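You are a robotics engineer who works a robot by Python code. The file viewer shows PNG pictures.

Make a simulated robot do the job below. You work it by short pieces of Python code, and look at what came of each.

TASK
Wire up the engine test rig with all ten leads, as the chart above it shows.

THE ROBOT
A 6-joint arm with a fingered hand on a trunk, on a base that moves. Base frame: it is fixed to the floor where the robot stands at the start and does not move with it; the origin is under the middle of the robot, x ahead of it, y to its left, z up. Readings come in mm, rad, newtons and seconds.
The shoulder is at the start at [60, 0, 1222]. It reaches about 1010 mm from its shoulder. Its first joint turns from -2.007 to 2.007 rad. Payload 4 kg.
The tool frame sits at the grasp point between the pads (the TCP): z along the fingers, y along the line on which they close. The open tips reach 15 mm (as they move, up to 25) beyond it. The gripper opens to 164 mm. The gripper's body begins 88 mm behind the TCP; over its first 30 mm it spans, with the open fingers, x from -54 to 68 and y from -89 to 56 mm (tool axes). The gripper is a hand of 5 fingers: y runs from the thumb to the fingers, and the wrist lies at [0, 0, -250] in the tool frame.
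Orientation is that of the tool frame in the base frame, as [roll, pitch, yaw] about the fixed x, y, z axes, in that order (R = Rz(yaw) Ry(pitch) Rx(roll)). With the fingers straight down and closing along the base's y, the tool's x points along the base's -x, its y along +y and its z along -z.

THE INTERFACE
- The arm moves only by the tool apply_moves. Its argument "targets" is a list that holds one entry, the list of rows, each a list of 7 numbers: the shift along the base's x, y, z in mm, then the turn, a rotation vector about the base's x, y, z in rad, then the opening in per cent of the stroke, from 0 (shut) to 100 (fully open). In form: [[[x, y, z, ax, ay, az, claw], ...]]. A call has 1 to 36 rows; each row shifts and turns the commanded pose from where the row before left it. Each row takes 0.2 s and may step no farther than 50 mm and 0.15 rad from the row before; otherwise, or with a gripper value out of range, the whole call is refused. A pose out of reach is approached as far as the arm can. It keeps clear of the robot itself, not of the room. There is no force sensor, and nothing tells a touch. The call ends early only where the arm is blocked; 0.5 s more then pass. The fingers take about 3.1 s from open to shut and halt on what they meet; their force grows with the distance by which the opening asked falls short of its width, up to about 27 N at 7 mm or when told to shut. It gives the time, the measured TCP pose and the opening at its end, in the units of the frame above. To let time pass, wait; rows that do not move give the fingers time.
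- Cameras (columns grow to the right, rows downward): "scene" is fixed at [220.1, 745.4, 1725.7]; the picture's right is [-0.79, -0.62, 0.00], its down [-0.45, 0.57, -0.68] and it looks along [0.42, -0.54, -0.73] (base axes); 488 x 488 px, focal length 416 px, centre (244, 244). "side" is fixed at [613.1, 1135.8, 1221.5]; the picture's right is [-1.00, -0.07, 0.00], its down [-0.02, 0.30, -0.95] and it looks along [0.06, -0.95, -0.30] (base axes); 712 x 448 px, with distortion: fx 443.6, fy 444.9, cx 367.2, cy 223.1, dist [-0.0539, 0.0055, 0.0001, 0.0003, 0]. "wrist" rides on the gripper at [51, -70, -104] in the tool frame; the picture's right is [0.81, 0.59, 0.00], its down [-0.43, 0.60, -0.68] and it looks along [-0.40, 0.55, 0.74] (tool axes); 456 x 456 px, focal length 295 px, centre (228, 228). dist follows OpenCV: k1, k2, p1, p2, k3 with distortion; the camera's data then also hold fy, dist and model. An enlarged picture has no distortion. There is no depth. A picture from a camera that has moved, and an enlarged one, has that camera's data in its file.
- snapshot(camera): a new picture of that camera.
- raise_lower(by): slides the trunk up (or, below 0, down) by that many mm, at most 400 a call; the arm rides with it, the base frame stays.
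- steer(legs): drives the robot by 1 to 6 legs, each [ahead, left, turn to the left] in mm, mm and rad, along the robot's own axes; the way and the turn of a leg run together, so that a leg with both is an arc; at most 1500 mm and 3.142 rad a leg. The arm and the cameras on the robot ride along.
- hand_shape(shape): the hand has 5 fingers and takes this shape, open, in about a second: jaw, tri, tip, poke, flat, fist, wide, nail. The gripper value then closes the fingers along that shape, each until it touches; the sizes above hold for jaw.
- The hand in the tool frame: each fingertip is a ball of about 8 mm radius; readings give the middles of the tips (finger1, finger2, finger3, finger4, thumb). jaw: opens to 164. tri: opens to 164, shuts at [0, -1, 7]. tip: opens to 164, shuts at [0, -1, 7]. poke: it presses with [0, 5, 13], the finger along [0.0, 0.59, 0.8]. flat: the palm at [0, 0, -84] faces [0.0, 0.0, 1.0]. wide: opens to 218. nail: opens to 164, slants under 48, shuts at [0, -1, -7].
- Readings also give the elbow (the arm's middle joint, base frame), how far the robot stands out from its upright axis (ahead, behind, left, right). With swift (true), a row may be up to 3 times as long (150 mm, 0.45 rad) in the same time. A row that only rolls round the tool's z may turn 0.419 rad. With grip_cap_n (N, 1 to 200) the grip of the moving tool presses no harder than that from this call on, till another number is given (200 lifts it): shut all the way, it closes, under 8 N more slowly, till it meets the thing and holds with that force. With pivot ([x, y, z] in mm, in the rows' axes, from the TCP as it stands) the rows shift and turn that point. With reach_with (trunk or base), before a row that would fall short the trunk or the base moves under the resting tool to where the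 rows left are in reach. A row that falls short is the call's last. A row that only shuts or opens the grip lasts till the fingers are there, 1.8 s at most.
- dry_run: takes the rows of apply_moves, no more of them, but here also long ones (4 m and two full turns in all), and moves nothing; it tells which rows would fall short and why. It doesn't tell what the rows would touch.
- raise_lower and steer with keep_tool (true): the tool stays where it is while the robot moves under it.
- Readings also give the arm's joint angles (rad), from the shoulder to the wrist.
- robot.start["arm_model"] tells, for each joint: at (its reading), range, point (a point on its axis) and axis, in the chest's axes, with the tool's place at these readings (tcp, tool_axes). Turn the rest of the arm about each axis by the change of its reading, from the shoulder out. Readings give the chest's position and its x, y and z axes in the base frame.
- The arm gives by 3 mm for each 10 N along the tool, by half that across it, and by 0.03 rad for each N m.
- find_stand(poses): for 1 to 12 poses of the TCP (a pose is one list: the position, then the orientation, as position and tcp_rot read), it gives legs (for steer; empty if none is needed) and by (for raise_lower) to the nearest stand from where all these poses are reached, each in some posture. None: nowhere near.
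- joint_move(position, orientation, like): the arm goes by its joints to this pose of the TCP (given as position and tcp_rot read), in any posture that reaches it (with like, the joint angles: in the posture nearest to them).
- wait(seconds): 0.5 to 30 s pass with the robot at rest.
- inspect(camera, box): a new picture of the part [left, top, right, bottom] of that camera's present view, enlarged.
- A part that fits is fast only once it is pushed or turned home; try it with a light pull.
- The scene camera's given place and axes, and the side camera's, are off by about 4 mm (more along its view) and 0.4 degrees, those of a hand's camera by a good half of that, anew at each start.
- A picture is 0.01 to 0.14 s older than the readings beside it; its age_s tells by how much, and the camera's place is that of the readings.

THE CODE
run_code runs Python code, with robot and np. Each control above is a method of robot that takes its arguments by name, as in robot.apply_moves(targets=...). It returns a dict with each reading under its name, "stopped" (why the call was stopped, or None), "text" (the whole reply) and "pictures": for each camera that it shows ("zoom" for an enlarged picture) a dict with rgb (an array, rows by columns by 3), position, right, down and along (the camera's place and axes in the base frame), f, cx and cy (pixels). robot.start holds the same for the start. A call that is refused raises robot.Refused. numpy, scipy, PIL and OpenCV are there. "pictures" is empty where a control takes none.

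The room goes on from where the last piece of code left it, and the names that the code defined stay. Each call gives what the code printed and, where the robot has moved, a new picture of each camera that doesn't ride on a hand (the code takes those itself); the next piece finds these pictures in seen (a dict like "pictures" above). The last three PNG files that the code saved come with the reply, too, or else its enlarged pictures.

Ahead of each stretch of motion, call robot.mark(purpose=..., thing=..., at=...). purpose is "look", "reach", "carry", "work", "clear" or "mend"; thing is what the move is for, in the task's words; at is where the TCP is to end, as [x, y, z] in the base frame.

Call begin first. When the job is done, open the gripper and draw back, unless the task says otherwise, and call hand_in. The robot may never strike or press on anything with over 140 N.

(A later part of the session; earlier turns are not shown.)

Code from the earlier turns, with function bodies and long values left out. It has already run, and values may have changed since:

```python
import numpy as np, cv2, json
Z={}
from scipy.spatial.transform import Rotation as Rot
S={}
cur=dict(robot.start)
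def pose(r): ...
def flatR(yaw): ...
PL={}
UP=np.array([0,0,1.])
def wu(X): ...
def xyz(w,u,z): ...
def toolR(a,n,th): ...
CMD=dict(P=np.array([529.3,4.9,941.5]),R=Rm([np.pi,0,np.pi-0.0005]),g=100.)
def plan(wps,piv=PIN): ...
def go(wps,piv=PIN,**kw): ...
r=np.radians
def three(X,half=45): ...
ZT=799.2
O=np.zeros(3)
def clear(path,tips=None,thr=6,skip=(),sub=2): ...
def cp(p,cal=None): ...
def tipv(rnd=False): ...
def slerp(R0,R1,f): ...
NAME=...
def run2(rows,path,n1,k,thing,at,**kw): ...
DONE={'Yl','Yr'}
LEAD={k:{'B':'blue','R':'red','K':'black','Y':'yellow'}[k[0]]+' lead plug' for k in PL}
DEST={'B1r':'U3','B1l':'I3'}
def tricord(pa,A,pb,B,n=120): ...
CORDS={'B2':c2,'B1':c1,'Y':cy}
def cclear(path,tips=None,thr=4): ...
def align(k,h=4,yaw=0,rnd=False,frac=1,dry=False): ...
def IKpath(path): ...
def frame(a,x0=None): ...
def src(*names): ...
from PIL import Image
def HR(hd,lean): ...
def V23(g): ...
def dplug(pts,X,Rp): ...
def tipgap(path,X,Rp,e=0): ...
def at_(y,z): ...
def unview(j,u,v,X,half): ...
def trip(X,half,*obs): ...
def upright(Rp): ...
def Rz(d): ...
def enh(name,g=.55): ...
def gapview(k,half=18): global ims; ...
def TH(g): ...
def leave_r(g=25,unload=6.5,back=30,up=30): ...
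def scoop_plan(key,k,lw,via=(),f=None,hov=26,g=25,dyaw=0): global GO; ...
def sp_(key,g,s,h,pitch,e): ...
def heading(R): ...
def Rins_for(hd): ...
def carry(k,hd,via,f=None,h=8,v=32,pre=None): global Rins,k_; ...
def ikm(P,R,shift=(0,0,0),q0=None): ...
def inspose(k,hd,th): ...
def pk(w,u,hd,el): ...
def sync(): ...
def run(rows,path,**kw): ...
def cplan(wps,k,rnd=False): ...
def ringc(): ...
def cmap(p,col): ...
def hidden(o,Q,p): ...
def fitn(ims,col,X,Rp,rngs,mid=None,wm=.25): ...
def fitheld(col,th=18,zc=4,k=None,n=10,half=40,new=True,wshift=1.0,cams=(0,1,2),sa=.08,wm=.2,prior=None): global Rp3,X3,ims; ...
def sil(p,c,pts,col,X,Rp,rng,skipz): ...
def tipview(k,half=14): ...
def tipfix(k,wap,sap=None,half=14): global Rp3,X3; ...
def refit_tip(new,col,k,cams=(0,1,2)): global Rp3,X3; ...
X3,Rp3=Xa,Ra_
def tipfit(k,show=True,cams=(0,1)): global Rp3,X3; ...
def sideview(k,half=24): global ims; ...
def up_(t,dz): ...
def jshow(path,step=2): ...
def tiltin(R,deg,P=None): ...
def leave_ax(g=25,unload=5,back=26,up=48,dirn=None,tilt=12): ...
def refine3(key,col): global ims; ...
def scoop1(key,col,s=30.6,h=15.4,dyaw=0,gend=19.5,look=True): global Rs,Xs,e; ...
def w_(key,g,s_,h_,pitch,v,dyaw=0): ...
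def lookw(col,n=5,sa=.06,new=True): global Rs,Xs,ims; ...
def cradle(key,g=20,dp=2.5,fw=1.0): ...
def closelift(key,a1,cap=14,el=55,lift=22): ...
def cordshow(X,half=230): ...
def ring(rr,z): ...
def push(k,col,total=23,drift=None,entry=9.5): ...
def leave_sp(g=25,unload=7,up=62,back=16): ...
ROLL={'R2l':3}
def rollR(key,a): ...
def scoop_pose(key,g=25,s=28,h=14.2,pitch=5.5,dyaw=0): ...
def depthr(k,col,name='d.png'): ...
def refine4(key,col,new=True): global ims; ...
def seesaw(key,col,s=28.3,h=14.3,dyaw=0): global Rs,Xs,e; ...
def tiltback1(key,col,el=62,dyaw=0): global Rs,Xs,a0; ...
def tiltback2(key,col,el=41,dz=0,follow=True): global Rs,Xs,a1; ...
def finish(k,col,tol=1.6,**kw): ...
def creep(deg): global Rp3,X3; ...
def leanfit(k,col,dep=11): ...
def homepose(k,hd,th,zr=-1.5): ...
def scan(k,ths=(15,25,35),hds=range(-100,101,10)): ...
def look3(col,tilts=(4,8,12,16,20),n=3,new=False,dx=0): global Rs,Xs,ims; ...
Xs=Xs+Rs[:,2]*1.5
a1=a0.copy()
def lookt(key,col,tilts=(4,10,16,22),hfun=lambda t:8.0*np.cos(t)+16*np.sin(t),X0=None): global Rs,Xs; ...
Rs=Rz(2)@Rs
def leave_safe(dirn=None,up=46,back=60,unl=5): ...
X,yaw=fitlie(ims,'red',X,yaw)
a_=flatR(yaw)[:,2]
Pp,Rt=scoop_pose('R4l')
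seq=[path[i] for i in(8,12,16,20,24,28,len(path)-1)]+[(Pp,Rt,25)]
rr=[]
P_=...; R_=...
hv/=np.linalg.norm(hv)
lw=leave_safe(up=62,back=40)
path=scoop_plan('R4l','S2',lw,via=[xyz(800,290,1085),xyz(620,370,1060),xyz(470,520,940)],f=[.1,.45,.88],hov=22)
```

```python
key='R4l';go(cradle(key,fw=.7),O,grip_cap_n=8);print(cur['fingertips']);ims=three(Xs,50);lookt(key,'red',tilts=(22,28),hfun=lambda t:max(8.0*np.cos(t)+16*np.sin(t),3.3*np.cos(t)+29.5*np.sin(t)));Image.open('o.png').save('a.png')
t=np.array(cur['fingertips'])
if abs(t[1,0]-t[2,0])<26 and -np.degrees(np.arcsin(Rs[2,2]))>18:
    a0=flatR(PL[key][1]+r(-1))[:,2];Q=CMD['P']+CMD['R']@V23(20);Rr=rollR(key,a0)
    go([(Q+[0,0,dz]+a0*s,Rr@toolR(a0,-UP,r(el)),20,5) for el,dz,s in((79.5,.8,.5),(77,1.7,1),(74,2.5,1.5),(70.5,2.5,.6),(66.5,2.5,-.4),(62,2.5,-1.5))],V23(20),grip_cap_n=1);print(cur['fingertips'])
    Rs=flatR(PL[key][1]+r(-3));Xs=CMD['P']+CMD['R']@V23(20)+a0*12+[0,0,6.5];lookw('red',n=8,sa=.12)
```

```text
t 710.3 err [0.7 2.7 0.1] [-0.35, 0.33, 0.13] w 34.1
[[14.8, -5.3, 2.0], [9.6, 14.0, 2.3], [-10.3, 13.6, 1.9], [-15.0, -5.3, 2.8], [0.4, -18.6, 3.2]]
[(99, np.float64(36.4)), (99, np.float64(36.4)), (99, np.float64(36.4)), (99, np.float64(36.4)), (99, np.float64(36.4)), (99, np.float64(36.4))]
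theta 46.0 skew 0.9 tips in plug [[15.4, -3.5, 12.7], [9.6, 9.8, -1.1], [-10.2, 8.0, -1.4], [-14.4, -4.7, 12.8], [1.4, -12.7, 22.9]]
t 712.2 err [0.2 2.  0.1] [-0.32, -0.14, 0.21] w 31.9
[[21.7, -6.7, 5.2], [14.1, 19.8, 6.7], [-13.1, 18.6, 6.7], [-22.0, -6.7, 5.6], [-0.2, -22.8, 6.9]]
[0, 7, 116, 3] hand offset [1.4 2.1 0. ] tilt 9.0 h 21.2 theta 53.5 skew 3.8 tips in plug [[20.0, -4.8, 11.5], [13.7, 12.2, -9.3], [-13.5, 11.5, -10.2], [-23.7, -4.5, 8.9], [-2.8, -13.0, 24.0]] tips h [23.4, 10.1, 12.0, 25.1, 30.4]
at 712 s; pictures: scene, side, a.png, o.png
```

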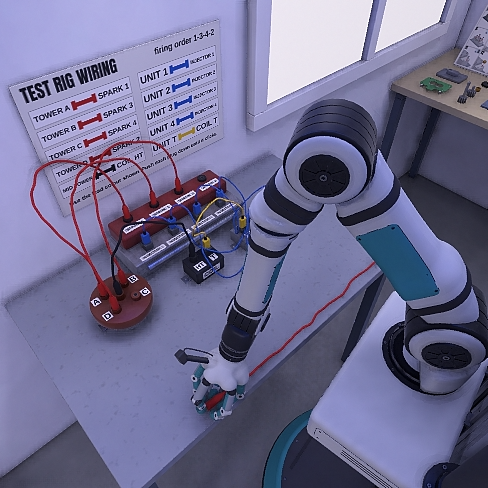

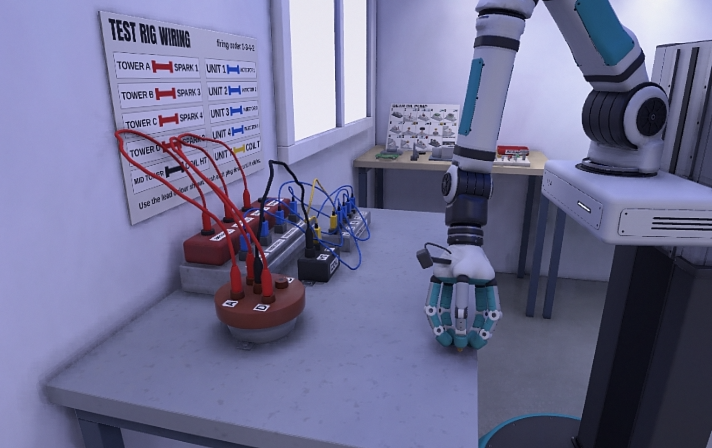

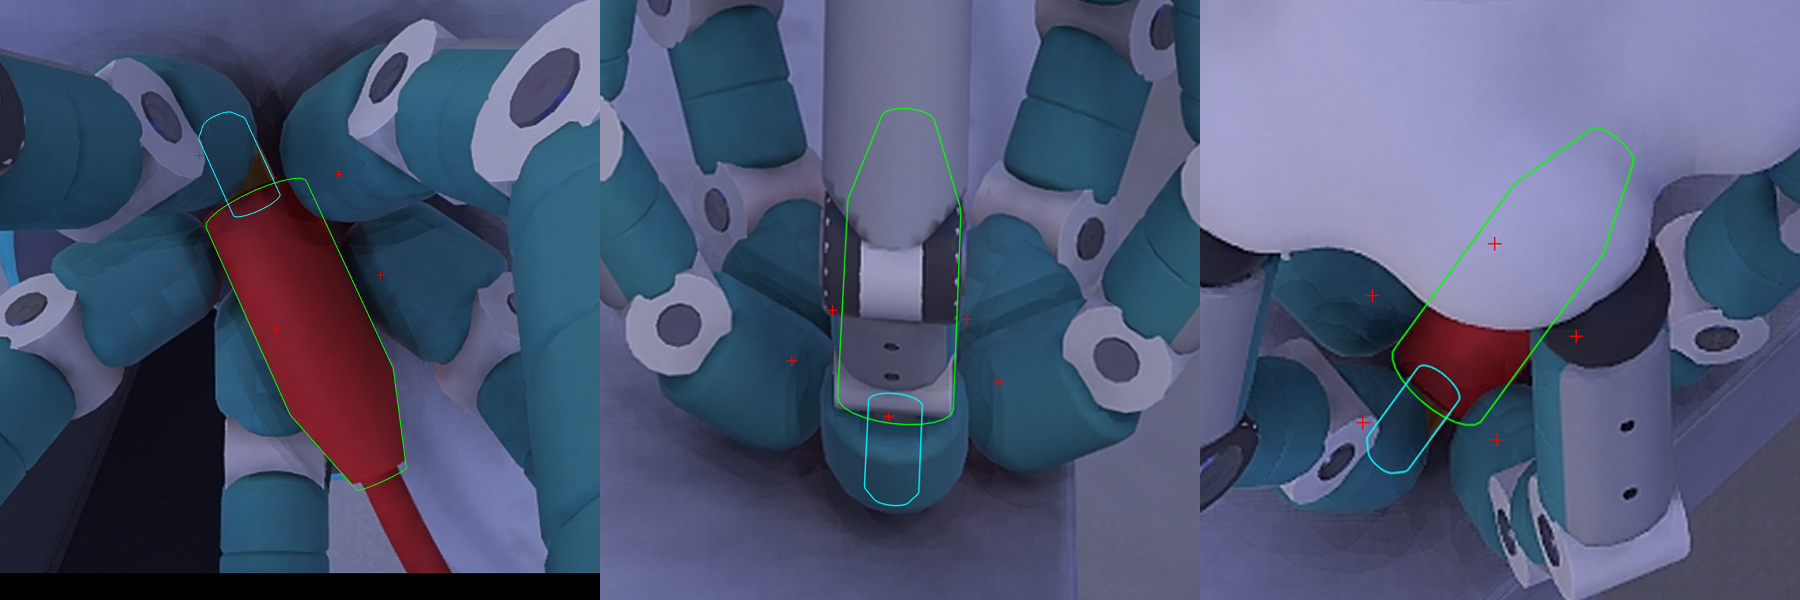

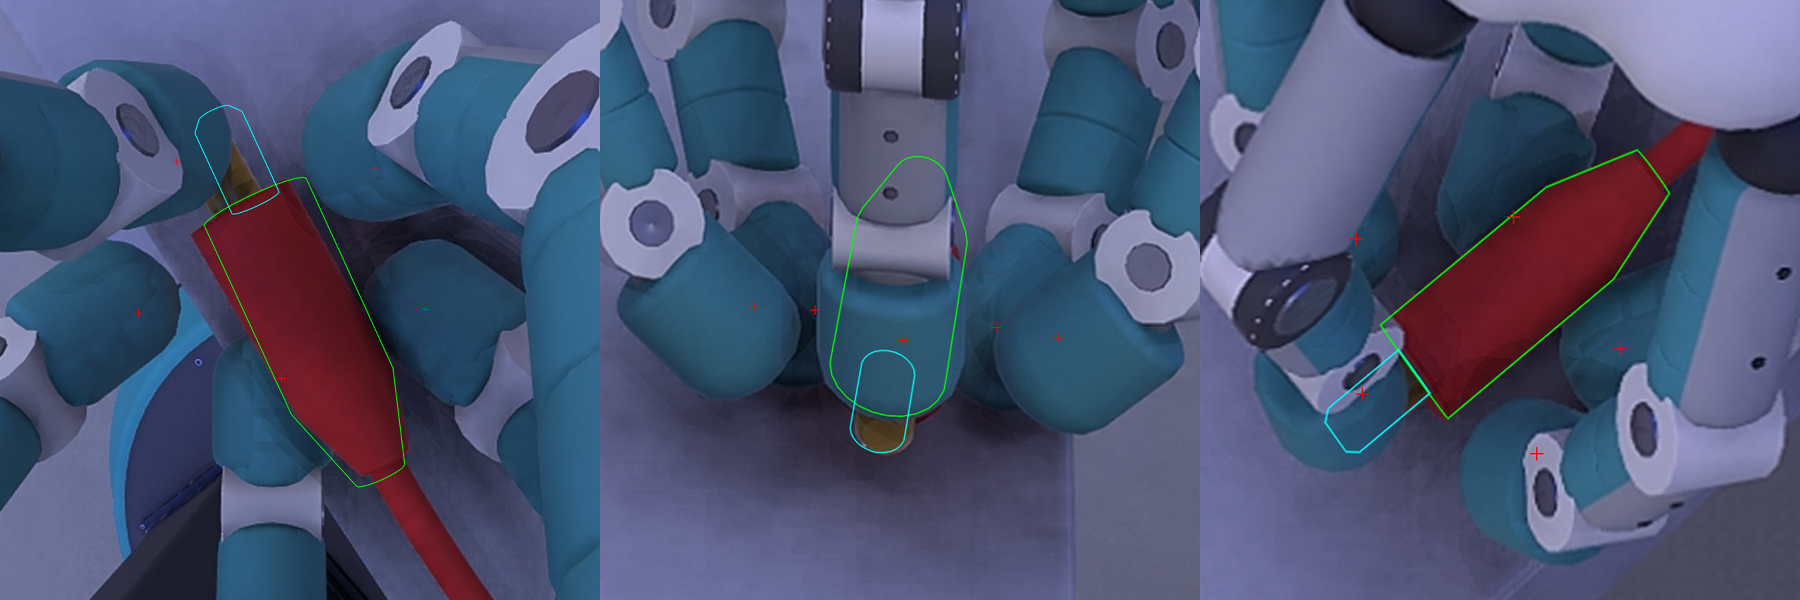

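```python
tiltback2('R4l','red',el=40,dz=.5,follow=False)
```

```text
{} {} {}
t 713.4 err [1.  1.9 0.3] [-0.46, 0.06, -0.18] w 34.5
[42, 16, 81, 39] hand offset [-0.5  1.5  0. ] tilt -1.6 h 20.7 theta 42.2 skew 2.7 tips in plug [[23.1, -11.4, 6.2], [15.7, 8.5, -12.8], [-13.6, 7.7, -13.9], [-22.9, -12.2, 4.0], [-0.7, -24.1, 16.3]] tips h [31.0, 10.9, 13.3, 34.2, 45.2]
at 713 s; pictures: scene, side, o.png
```

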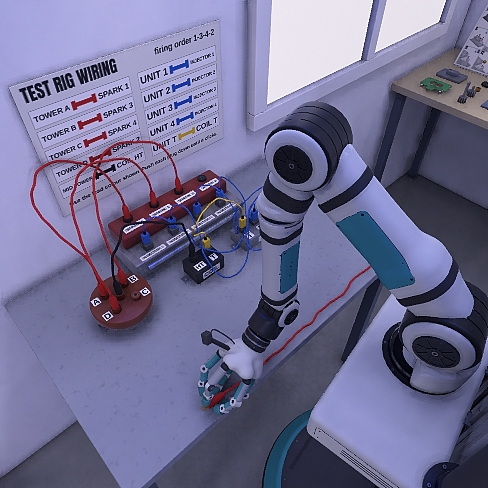

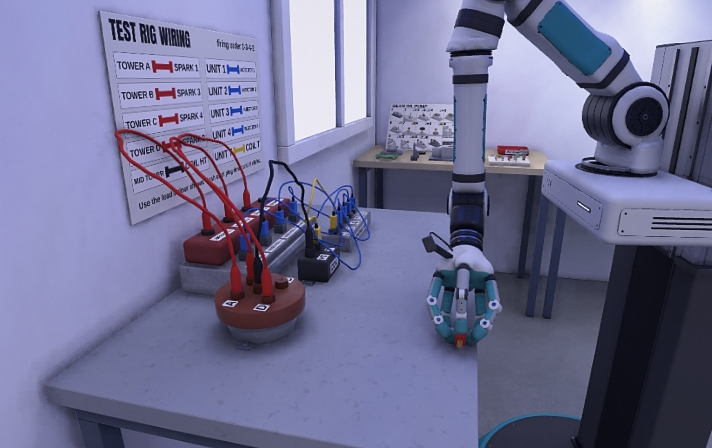

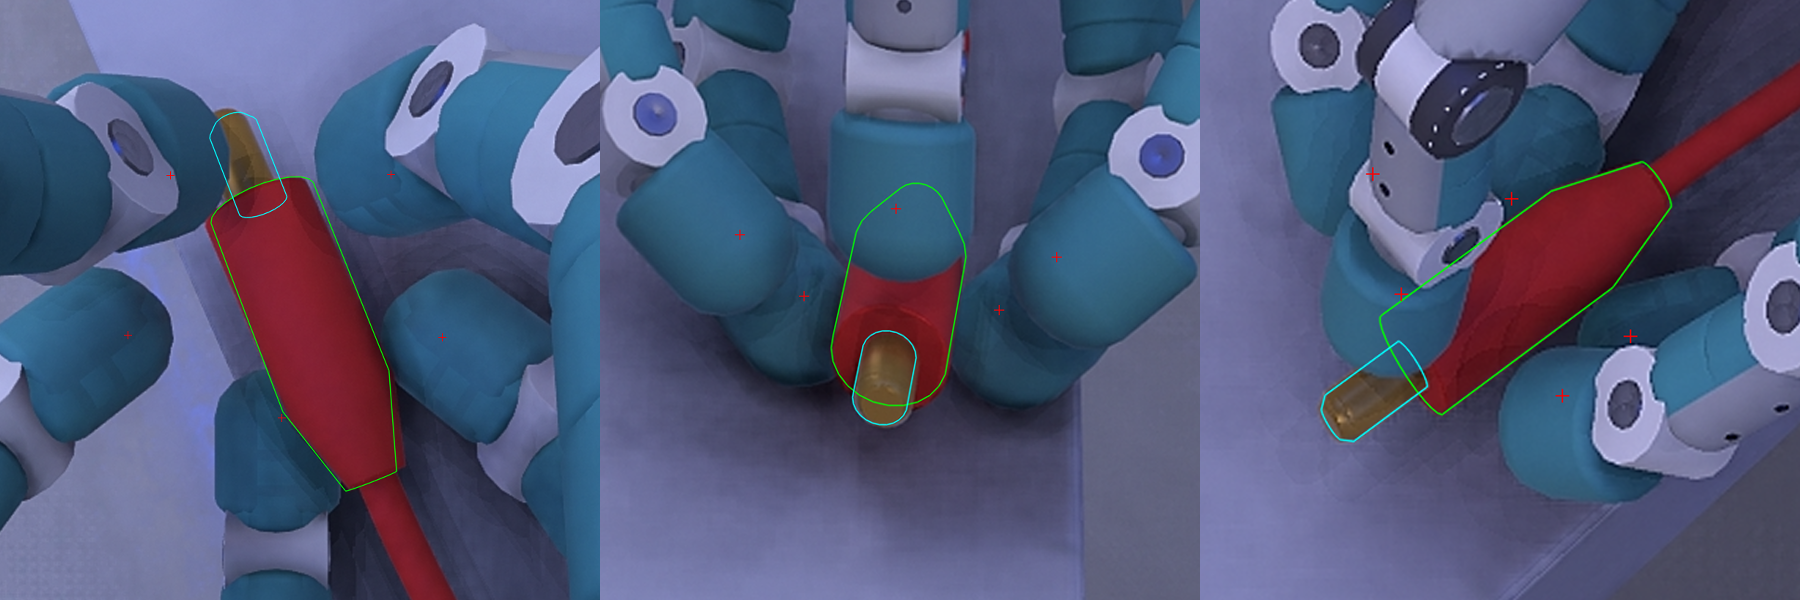

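```python
P0=CMD['P'].copy()
go([(P0+[0,0,1.5],None,15,5),(P0+[0,0,4],None,10,5),(None,None,5,5),(None,None,5,5)],O,grip_cap_n=14);print(cur['fingertips'])
robot.mark(purpose='carry',thing=LEAD[key]+' to '+NAME[DEST[key]],at=(S[DEST[key]]+[0,0,40]).round(0).tolist())
go([(CMD['P']+xyz(14,0,28),toolR(a1,-UP,r(55)),None,11)],O);print(cur['fingertips']);DONE.add(key)
fitheld('red',30,4,wshift=1,n=10,sa=.15);cordshow(xyz(810,460,980),215)
```

```text
t 714.9 err [-0.1  2.8 -0.2] [-0.46, 0.06, -0.07] w 24.1
[[13.2, -5.5, 2.9], [11.2, 13.6, 3.9], [-11.2, 10.6, 4.7], [-11.9, -5.1, 2.7], [-0.6, -13.6, 3.5]]
t 716.1 err [0.7 4.2 0.1] [-0.23, -0.19, -0.04] w 24.0
[[13.2, -5.5, 2.9], [11.2, 13.6, 3.9], [-9.2, 11.4, 3.9], [-11.9, -5.1, 2.7], [-0.6, -13.6, 3.5]]
[35, 0, 32, 41, 22, 41] [433.2 593.  837. ] [ 2.2 46.9] | [35, 0, 32, 40, 21, 42] [433.2 593.  837. ] [ 2.3 47. ] | [34, 0, 32, 40, 21, 42] [433.1 593.1 837. ] [ 2.2 46.8] | 
theta 20.2 skew 0.9 tips in plug [[12.9, -9.0, -1.1], [10.9, 9.3, -6.8], [-9.5, 7.2, -6.3], [-12.2, -8.7, -1.8], [-1.0, -16.4, 2.1]]
at 722 s; pictures: scene, side, o.png, cside.png, cscene.png
```

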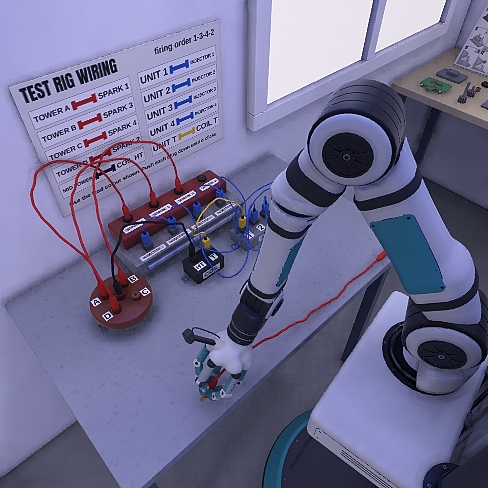

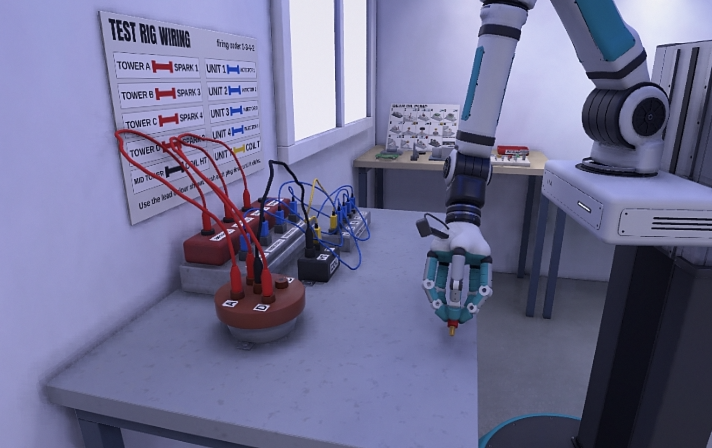

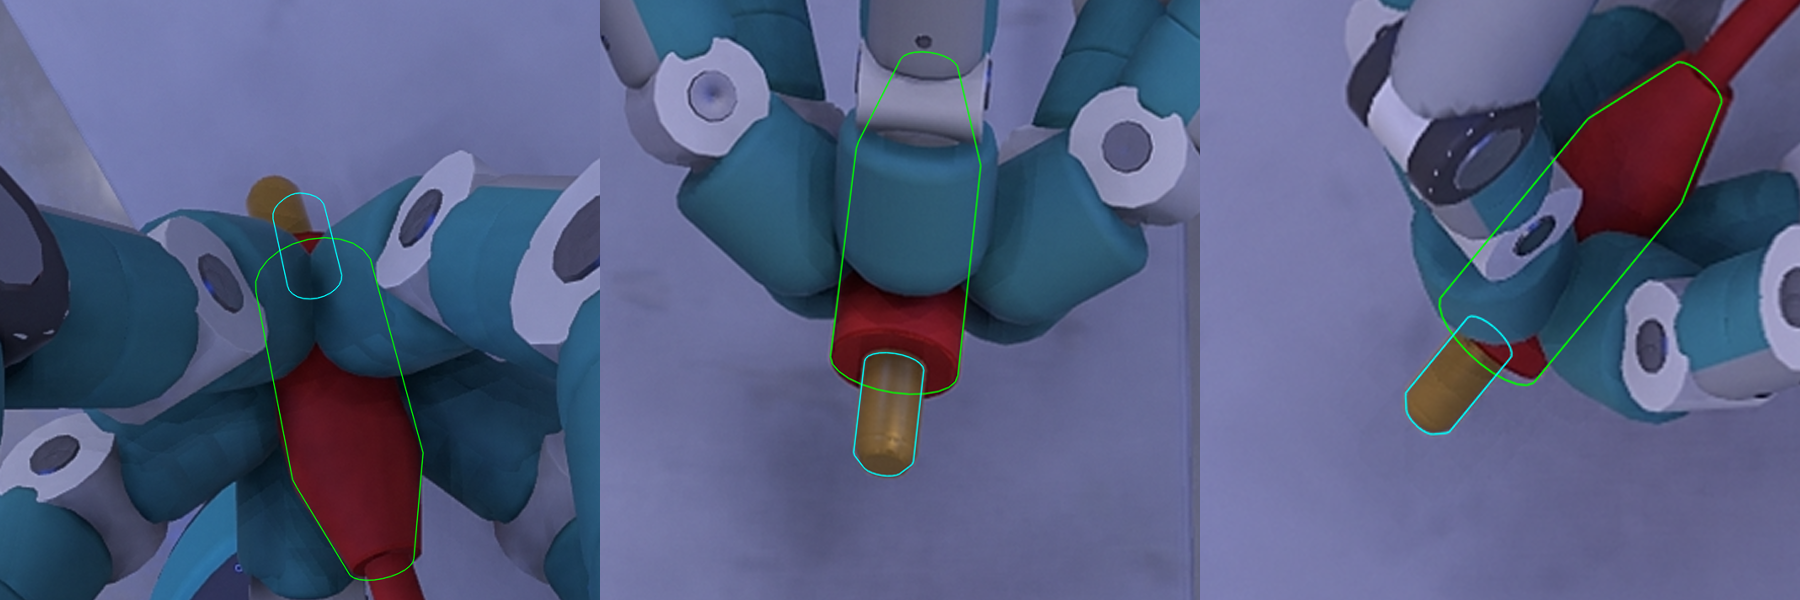

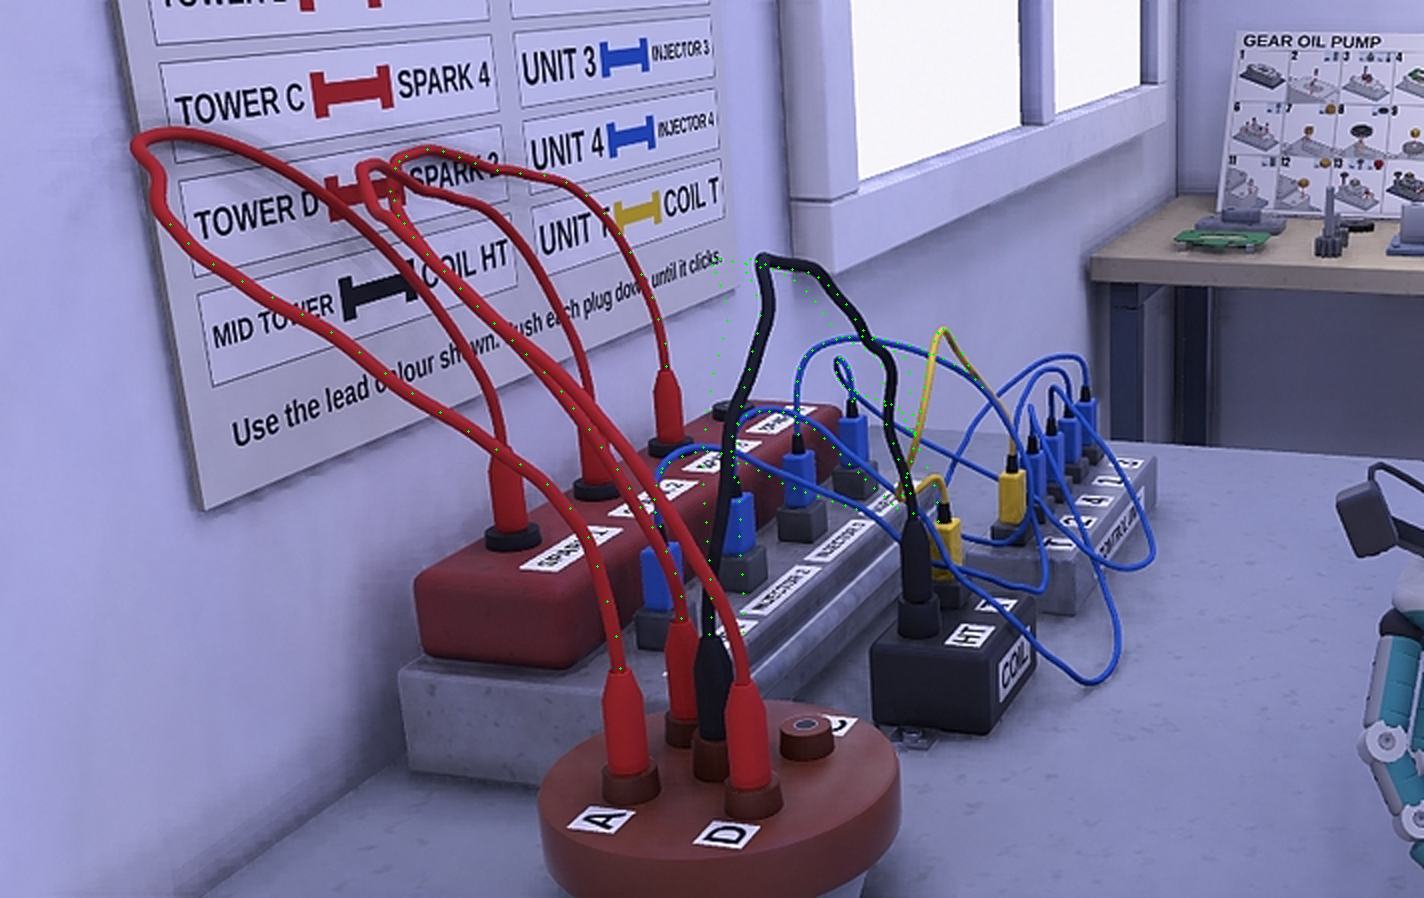

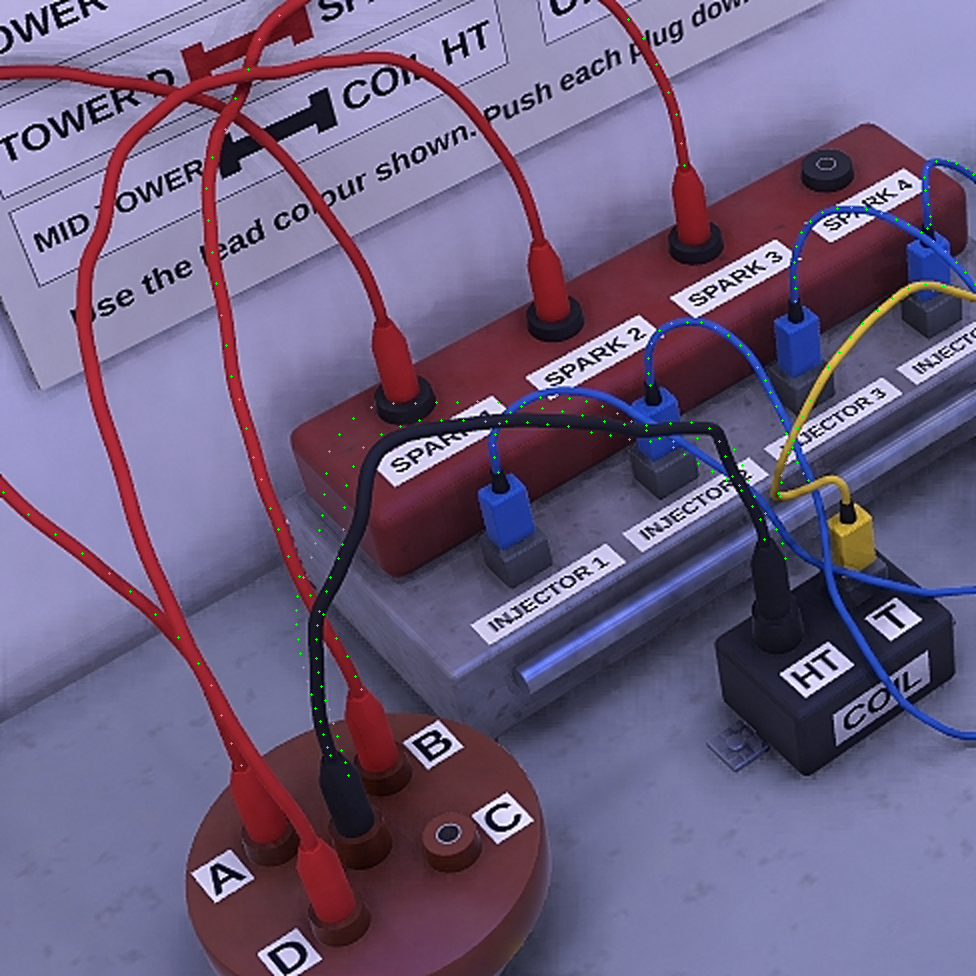

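```python
CORDS['K']=tricord(Z['cside'],[(710,635),(712,570),(725,490),(735,410),(760,345),(768,300),(762,260),(790,266),(820,272),(850,305),(870,342),(888,355),(890,420),(905,475),(913,520)],Z['cscene'],[(330,755),(318,690),(318,620),(352,545),(372,465),(400,438),(470,425),(550,420),(610,426),(660,430),(718,430),(735,480),(758,515),(765,540)])
CORDS['R3']=tricord(Z['cside'],[(743,680),(735,630),(712,580),(670,510),(610,420),(550,365),(480,310),(420,250),(385,212),(365,185),(368,163),(395,168),(420,188),(475,203),(520,245),(560,310),(585,375),(588,410)],Z['cscene'],[(315,845),(280,800),(235,745),(180,640),(125,520),(92,400),(83,300),(103,215),(118,155),(165,105),(230,75),(300,70),(380,58),(430,72),(480,120),(520,180),(540,240)])
print(np.array([wu(x) for x in CORDS['R3'][::12]]).round(0).tolist())
k='C';t=np.array(cur['fingertips'])
for hd in(20,30,35,40,45,50):
    Rins=Rins_for(hd);pp=[(S[k]+[0,0,z]-Rins@tipv(True),Rins,0) for z in(-15,-5,10,30)];print(hd,clear(pp,t,8,skip=('sC',),sub=1),cclear(pp,t),ikm(*pp[0][:2])[0].round(0))
R0=CMD['R'].copy();Rins=Rins_for(38)
wps=[(xyz(490,595,895),slerp(R0,Rins,.25),None,28),(xyz(580,555,935),slerp(R0,Rins,.7),None,34),(xyz(665,515,930),Rins,None,32),(xyz(718,538,912),Rins,None,24),(S[k]+[0,0,12],Rins,None,13)]
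rows,path=cplan(wps,k,True);jshow(path);n4=len(plan(wps[:3],tipv(True))[0]);print(n4)
```

```text
[[737.0, 606.0, 926.0], [743.0, 614.0, 972.0], [761.0, 617.0, 1009.0], [785.0, 614.0, 1041.0], [821.0, 606.0, 1064.0], [867.0, 587.0, 1087.0], [914.0, 555.0, 1106.0], [953.0, 509.0, 1122.0], [979.0, 445.0, 1106.0], [979.0, 383.0, 1083.0], [969.0, 347.0, 1033.0], [957.0, 336.0, 976.0]]
20 {'pM/f2.5': (-1.5, 0)} {'K/palm': (-9.7, 3), 'K/f2': (-0.2, 3)} 49.0
30 {'pM/f2.5': (3.6, 0)} {'K/palm': (-10.9, 3)} 49.0
35 {'pM/f2.5': (6.2, 0)} {'K/palm': (-11.5, 3)} 49.0
40 {} {'K/palm': (-12.1, 3)} 50.0
45 {} {'K/palm': (-12.7, 3)} 50.0
50 {} {'K/palm': (-13.3, 3)} 51.0
25 rows; path {} {'K/palm': (-4.8, 24)} | home {}
max step 10.0 at 0 J5 [31.0, 30.0, 31.0, 32.0, 33.0, 33.0, 32.0, 30.0, 27.0, 24.0, 25.0, 26.0, 26.0] J4 [91.0, 72.0, 55.0, 43.0, 33.0, 25.0, 18.0, 15.0, 12.0, 12.0, 11.0, 11.0, 10.0] J6 end -25.0 J3 max 140.0
19
at 726 s; pictures: scene, side
```

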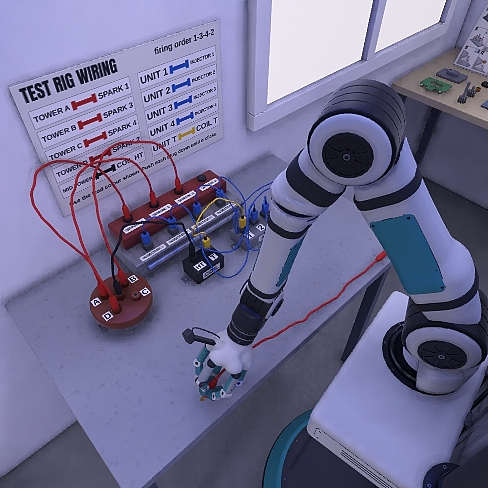

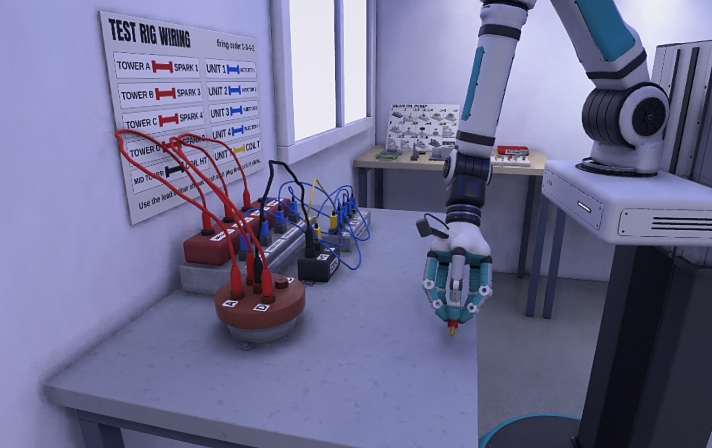

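```python
run(rows[:n4],path[:n4]);print(cur['fingertips']);fitheld('red',prior=True,wshift=1.5,n=5)
```

```text
t 733.9 err [-0.5  3.2 -0.8] [-0.22, 0.02, 0.02] w 22.2
[[11.4, -5.2, 2.7], [10.5, 12.4, 3.7], [-9.2, 11.4, 3.9], [-11.8, -4.7, 2.6], [0.5, -10.3, 2.8]]
[34, 4, 59, 39, 6, 0] [668.6 522.9 931.9] [6.2 5.7] | [34, 2, 59, 40, 6, 0] [668.4 523.5 932. ] [6.  6.4] | [35, 2, 59, 39, 6, 0] [668.5 523.3 931.9] [6.1 6.1] | 
theta 11.5 skew 1.9 tips in plug [[10.5, -7.9, -3.5], [9.7, 9.5, -6.0], [-10.0, 8.6, -6.3], [-12.7, -7.4, -4.5], [-0.4, -12.9, -2.7]]
at 736 s; pictures: scene, side, o.png
```

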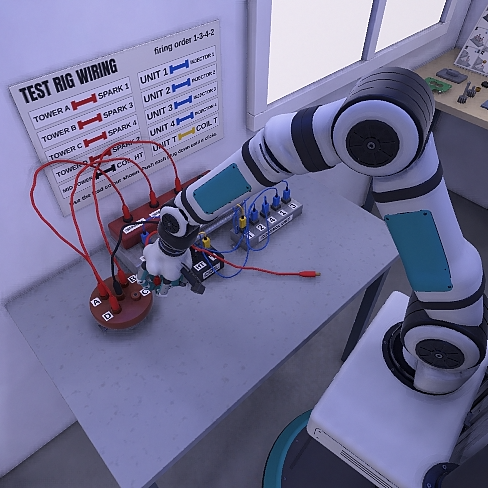

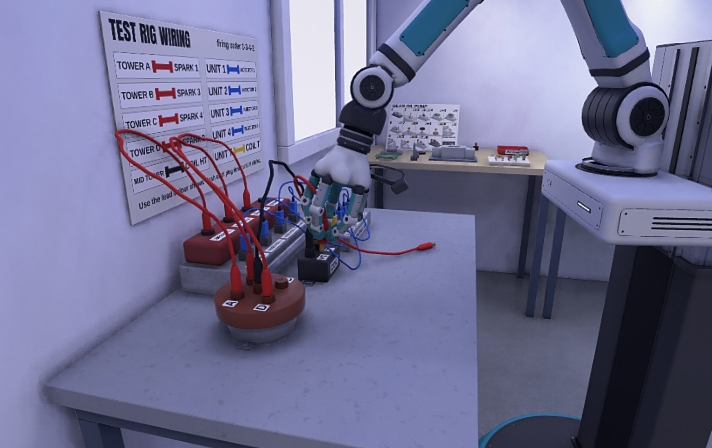

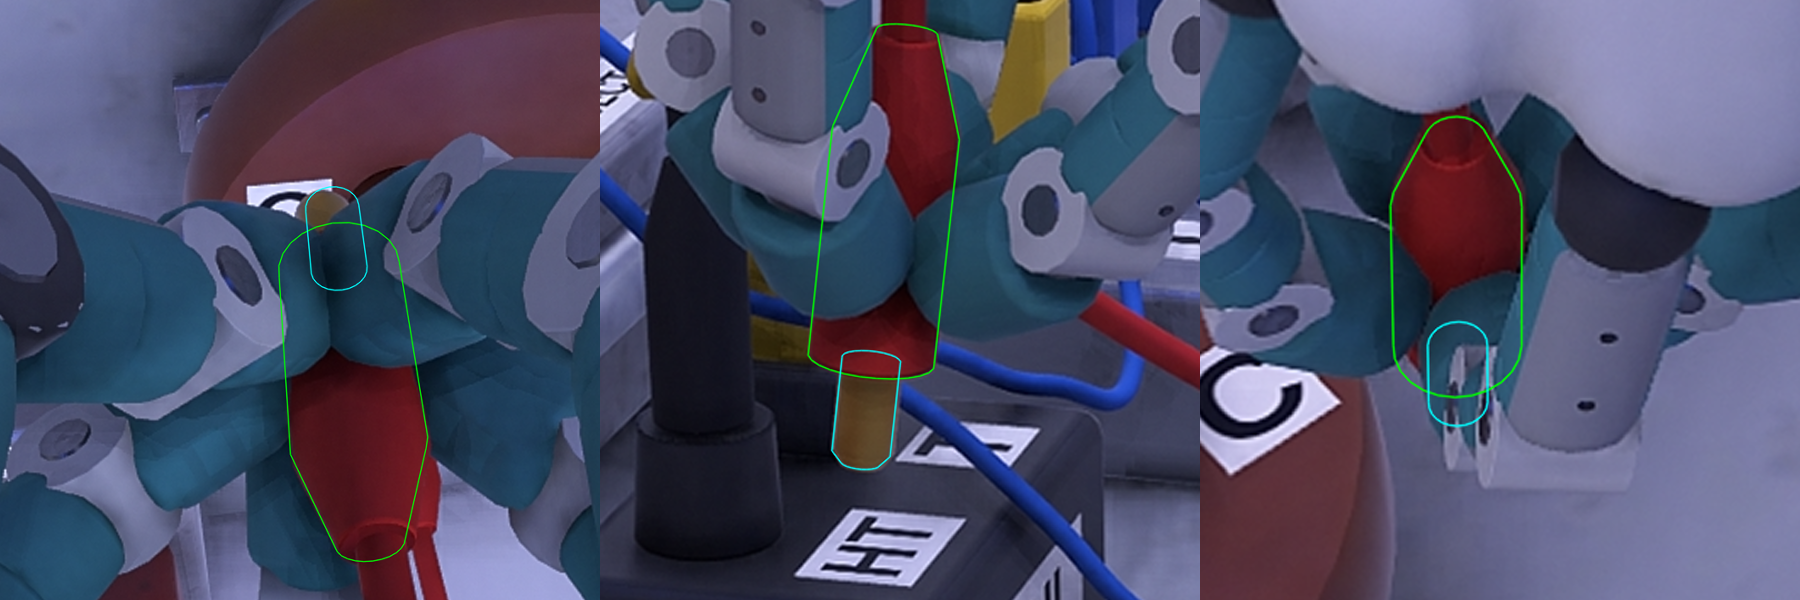

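```python
fitheld('red',13,4,wshift=.5,n=12,sa=.08);t=np.array(cur['fingertips']);print(cur['t'],t.tolist())
for hd in(30,35,40,45,50):
    Rins=Rins_for(hd);pp=[(S[k]+[0,0,z]-Rins@tipv(True),Rins,0) for z in(-15,-5,10,30)];print(hd,clear(pp,t,8,skip=('sC',),sub=1),cclear(pp,t),ikm(*pp[0][:2])[0].round(0))
```

```text
[36, 3, 59, 40, 8, 0] [668.9 522.6 931.9] [6.4 4.4] | [36, 3, 59, 40, 8, 0] [668.9 522.6 931.9] [6.4 4.5] | [36, 3, 59, 40, 8, 0] [668.9 522.6 931.9] [6.4 4.5] | 
theta 12.1 skew 0.8 tips in plug [[10.3, -8.3, -3.6], [9.5, 9.2, -6.3], [-10.3, 8.2, -6.2], [-12.9, -7.8, -4.1], [-0.6, -13.2, -2.6]]
733.9 [[11.4, -5.2, 2.7], [10.5, 12.4, 3.7], [-9.2, 11.4, 3.9], [-11.8, -4.7, 2.6], [0.5, -10.3, 2.8]]
30 {'pM/f2.4': (2.0, 0)} {'K/palm': (-11.6, 3), 'K/wrist': (1.9, 0), 'K/neck': (3.0, 2), 'K/f2': (2.0, 3)} 47.0
35 {'pM/f2.5': (4.7, 0)} {'K/palm': (-12.1, 3), 'K/wrist': (0.9, 0), 'K/neck': (2.0, 2)} 46.0
40 {'pB/f3.4': (6.9, 0), 'pM/f2.5': (6.9, 1)} {'K/palm': (-12.5, 3), 'K/wrist': (-0.1, 0), 'K/neck': (1.1, 2)} 46.0
45 {'pB/f3.4': (5.9, 0)} {'R2/f3': (3.5, 0), 'K/palm': (-12.8, 3), 'K/neck': (0.1, 2), 'K/wrist': (-1.5, 0)} 45.0
50 {'pB/f3.4': (5.4, 0)} {'R2/f3': (3.0, 0), 'K/palm': (-13.6, 2), 'K/neck': (-1.0, 2), 'K/wrist': (-3.1, 0)} 44.0
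at 740 s; pictures: o.png
```

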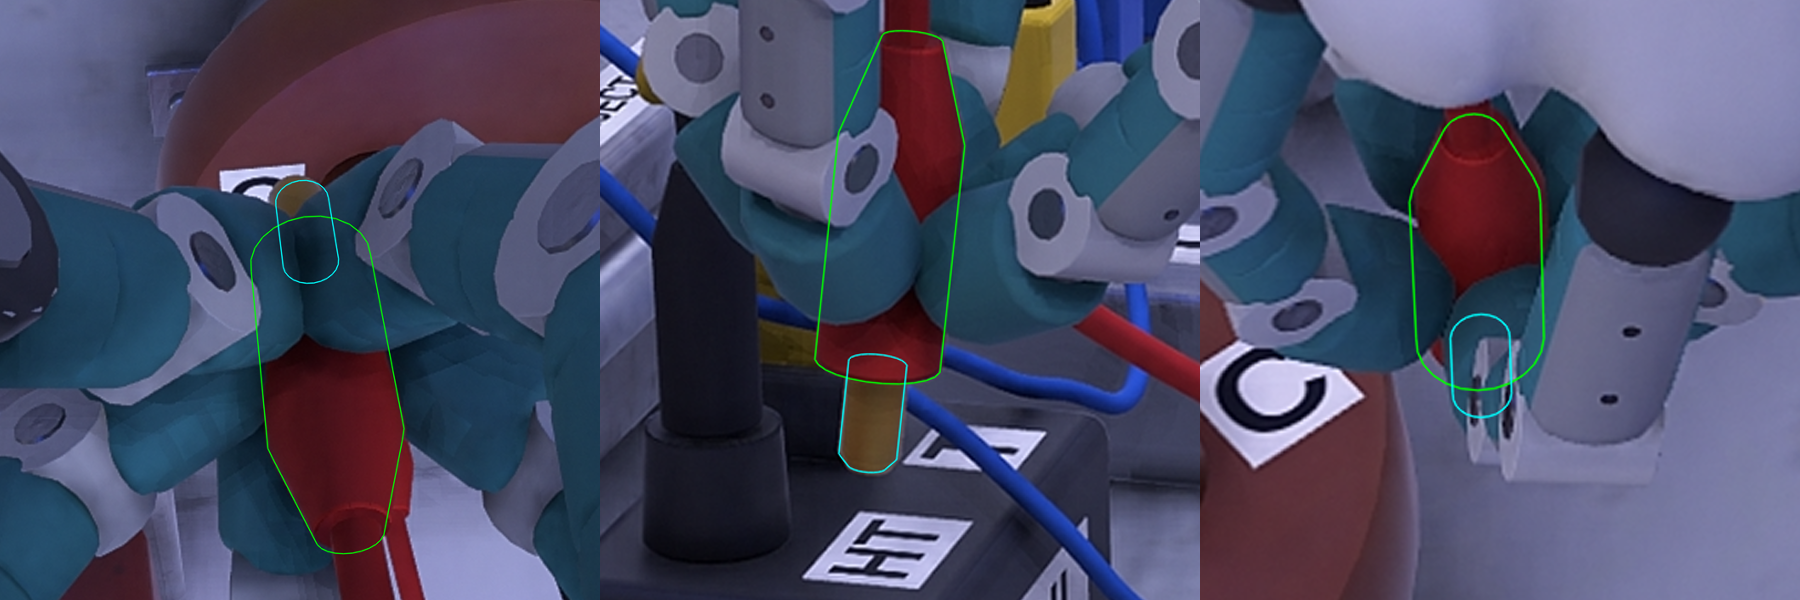

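```python
Rins=Rins_for(39)
rows,path=cplan([(xyz(716,537,912),Rins,None,26),(S[k]+[0,0,11],Rins,None,13)],k,True)
run(rows,path);print(cur['fingertips']);fitheld('red',k=k,prior=True,wm=.02,n=5);tipfit(k)
```

```text
6 rows; path {} {'K/palm': (-11.1, 5), 'K/neck': (1.3, 5)} | home {}
t 746.0 err [-1.8  1.3 -0.5] [0.01, -0.43, 0.09] w 22.6
[[10.9, -5.3, 2.7], [10.5, 12.4, 3.7], [-11.1, 10.8, 4.2], [-9.4, -3.5, 3.6], [0.5, -10.3, 2.8]]
wrist [ 0.6 -0.1] 0.22; side [-0.  -0.2] 0.21; scene [-0.   0.1] 0.15; 
[40, 0, 60, 37, 4, 0] [-0.4 -1.1 11.4] [-1.3  1.4] | [45, 5, 60, 29, 4, 0] [ 0.1 -2.2 11.3] [-0.7  0.2] | [36, 0, 60, 38, 4, 0] [-0.5 -0.9 11.5] [-1.4  1.7] | 
theta 12.7 skew 2.8 tips in plug [[10.6, -9.3, -3.3], [10.4, 8.1, -6.2], [-11.3, 6.7, -6.4], [-9.7, -7.4, -3.8], [0.2, -14.2, -2.6]]
tip-socket (w,u,z) [-0.4 -1.1 11.4] lean w,u deg [-1.3  1.4] 
pin [9, 40] moved [ 0.7 -1.7 -1.2] tip-socket (w,u,z) [ 0.3 -2.8 10.2] lean w,u deg [-0.5 -0.4]
at 748 s; pictures: scene, side, o.png, t.png
```

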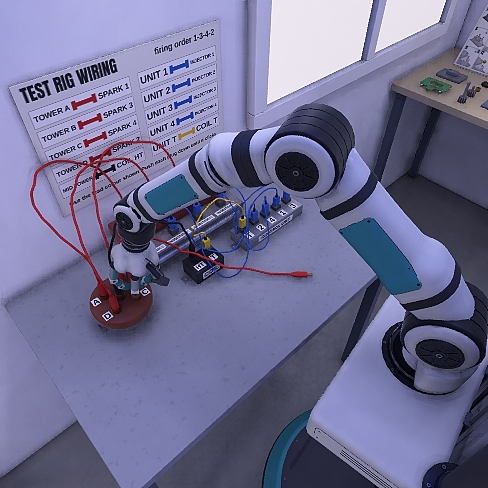

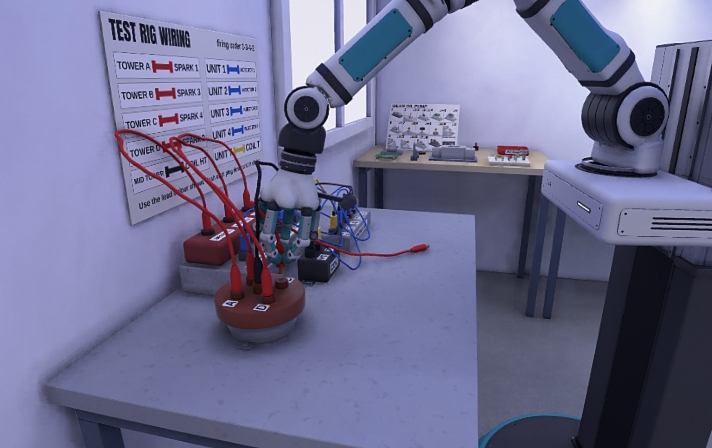

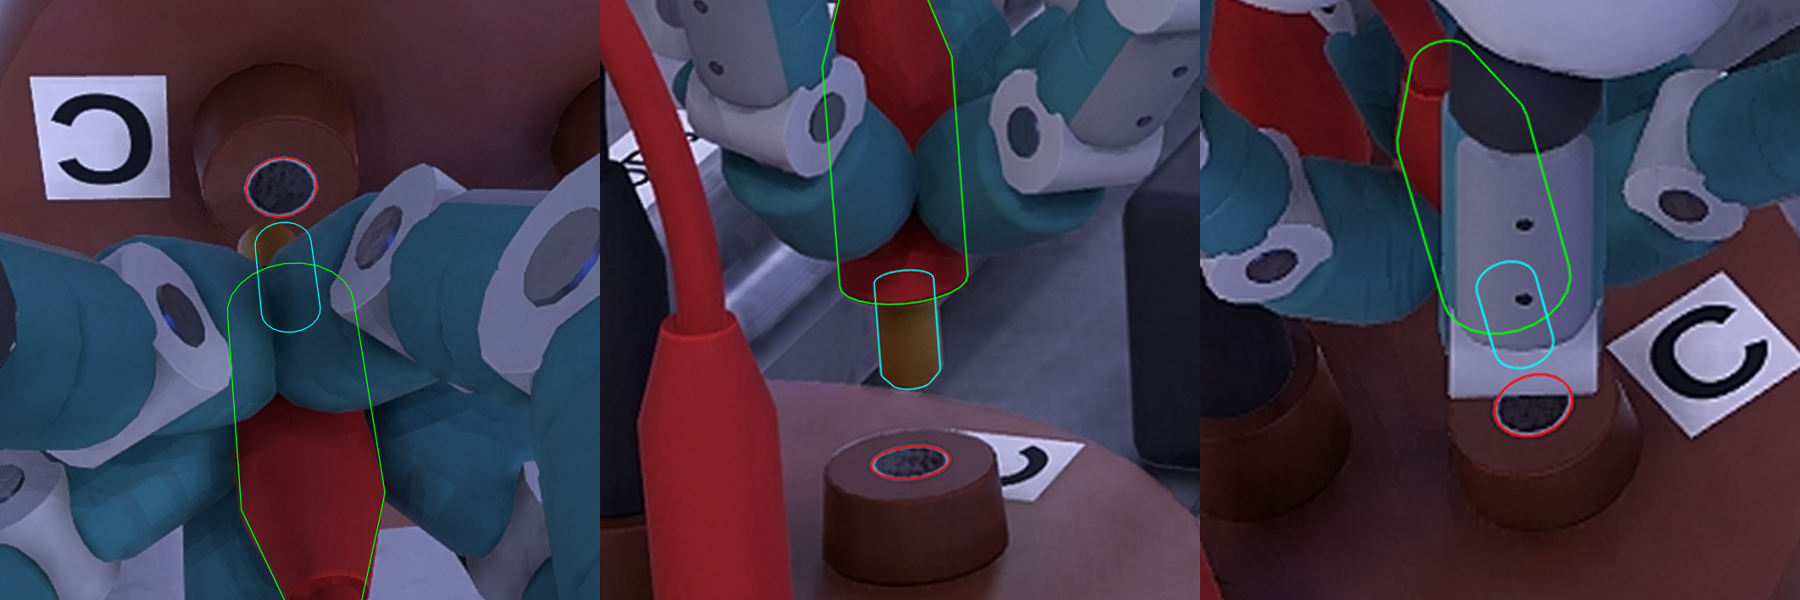

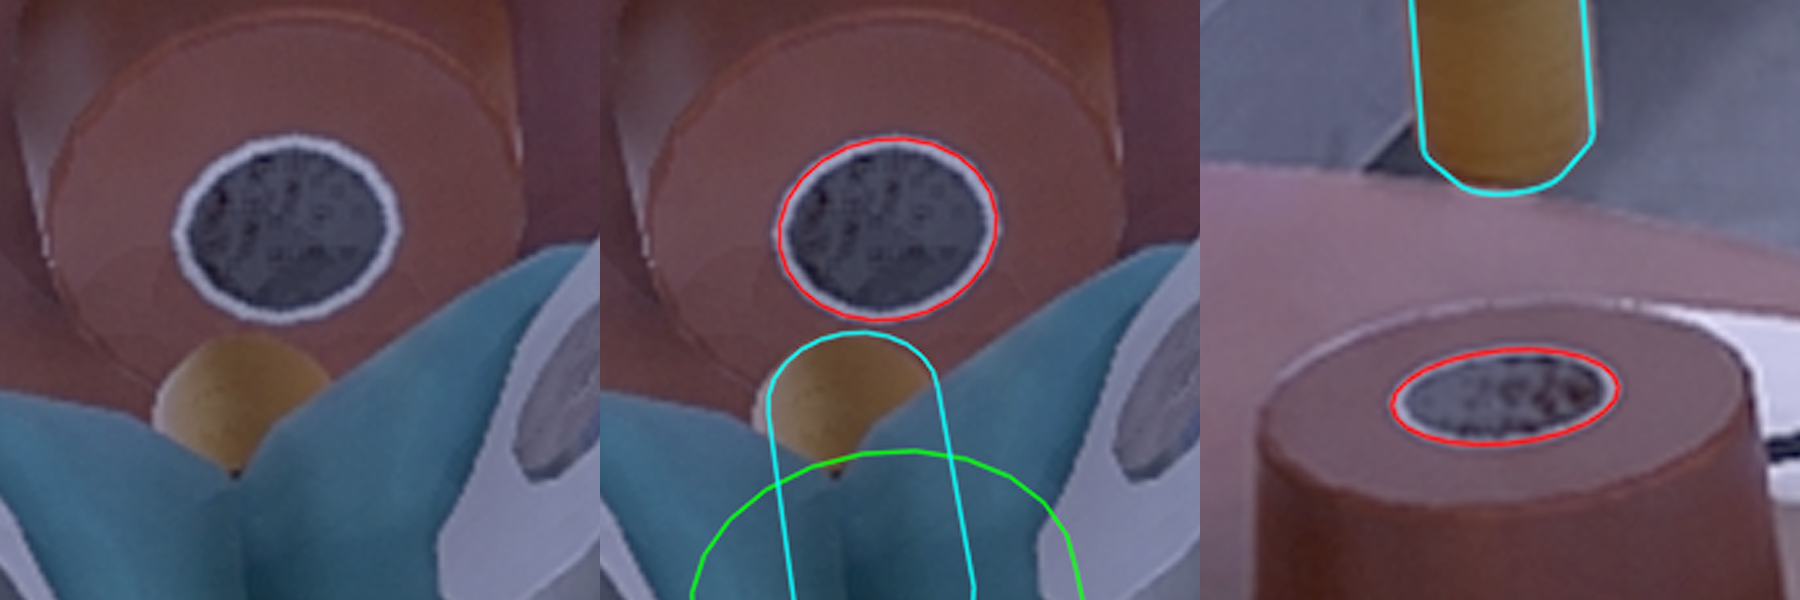

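```python
d=X3-cp(ims[1])['position'];d/=np.linalg.norm(d);X3=X3+.4*d
align(k,3.4,rnd=True);fitheld('red',k=k,prior=True,n=2,wm=.02);tipfit(k)
```

```text
clear {} home {}
t 752.0 err [-1.5  3.1  0.2] [-0.04, -0.2, 0.1] w 22.6
wrist [ 1.6 -1.7] 0.16; side [-0.  -0.2] 0.2; scene no socket; 
[25, 0, 63, 40, 6, 0] [-0.9  2.8  5. ] [-1.7  3. ] | [23, 0, 63, 40, 6, 0] [-0.9  2.7  5. ] [-1.7  3. ] | 
theta 12.5 skew 4.2 tips in plug [[12.2, -8.6, -3.3], [12.1, 8.9, -6.2], [-9.5, 7.5, -7.0], [-7.6, -7.7, -5.8], [1.8, -13.4, -2.9]]
tip-socket (w,u,z) [-0.9  2.8  5. ] lean w,u deg [-1.7  3. ] 
pin [11, 40] moved [ 1.4 -3.  -1.5] tip-socket (w,u,z) [ 0.5 -0.2  3.5] lean w,u deg [-0.2 -0.2]
at 754 s; pictures: scene, side, o.png, t.png
```

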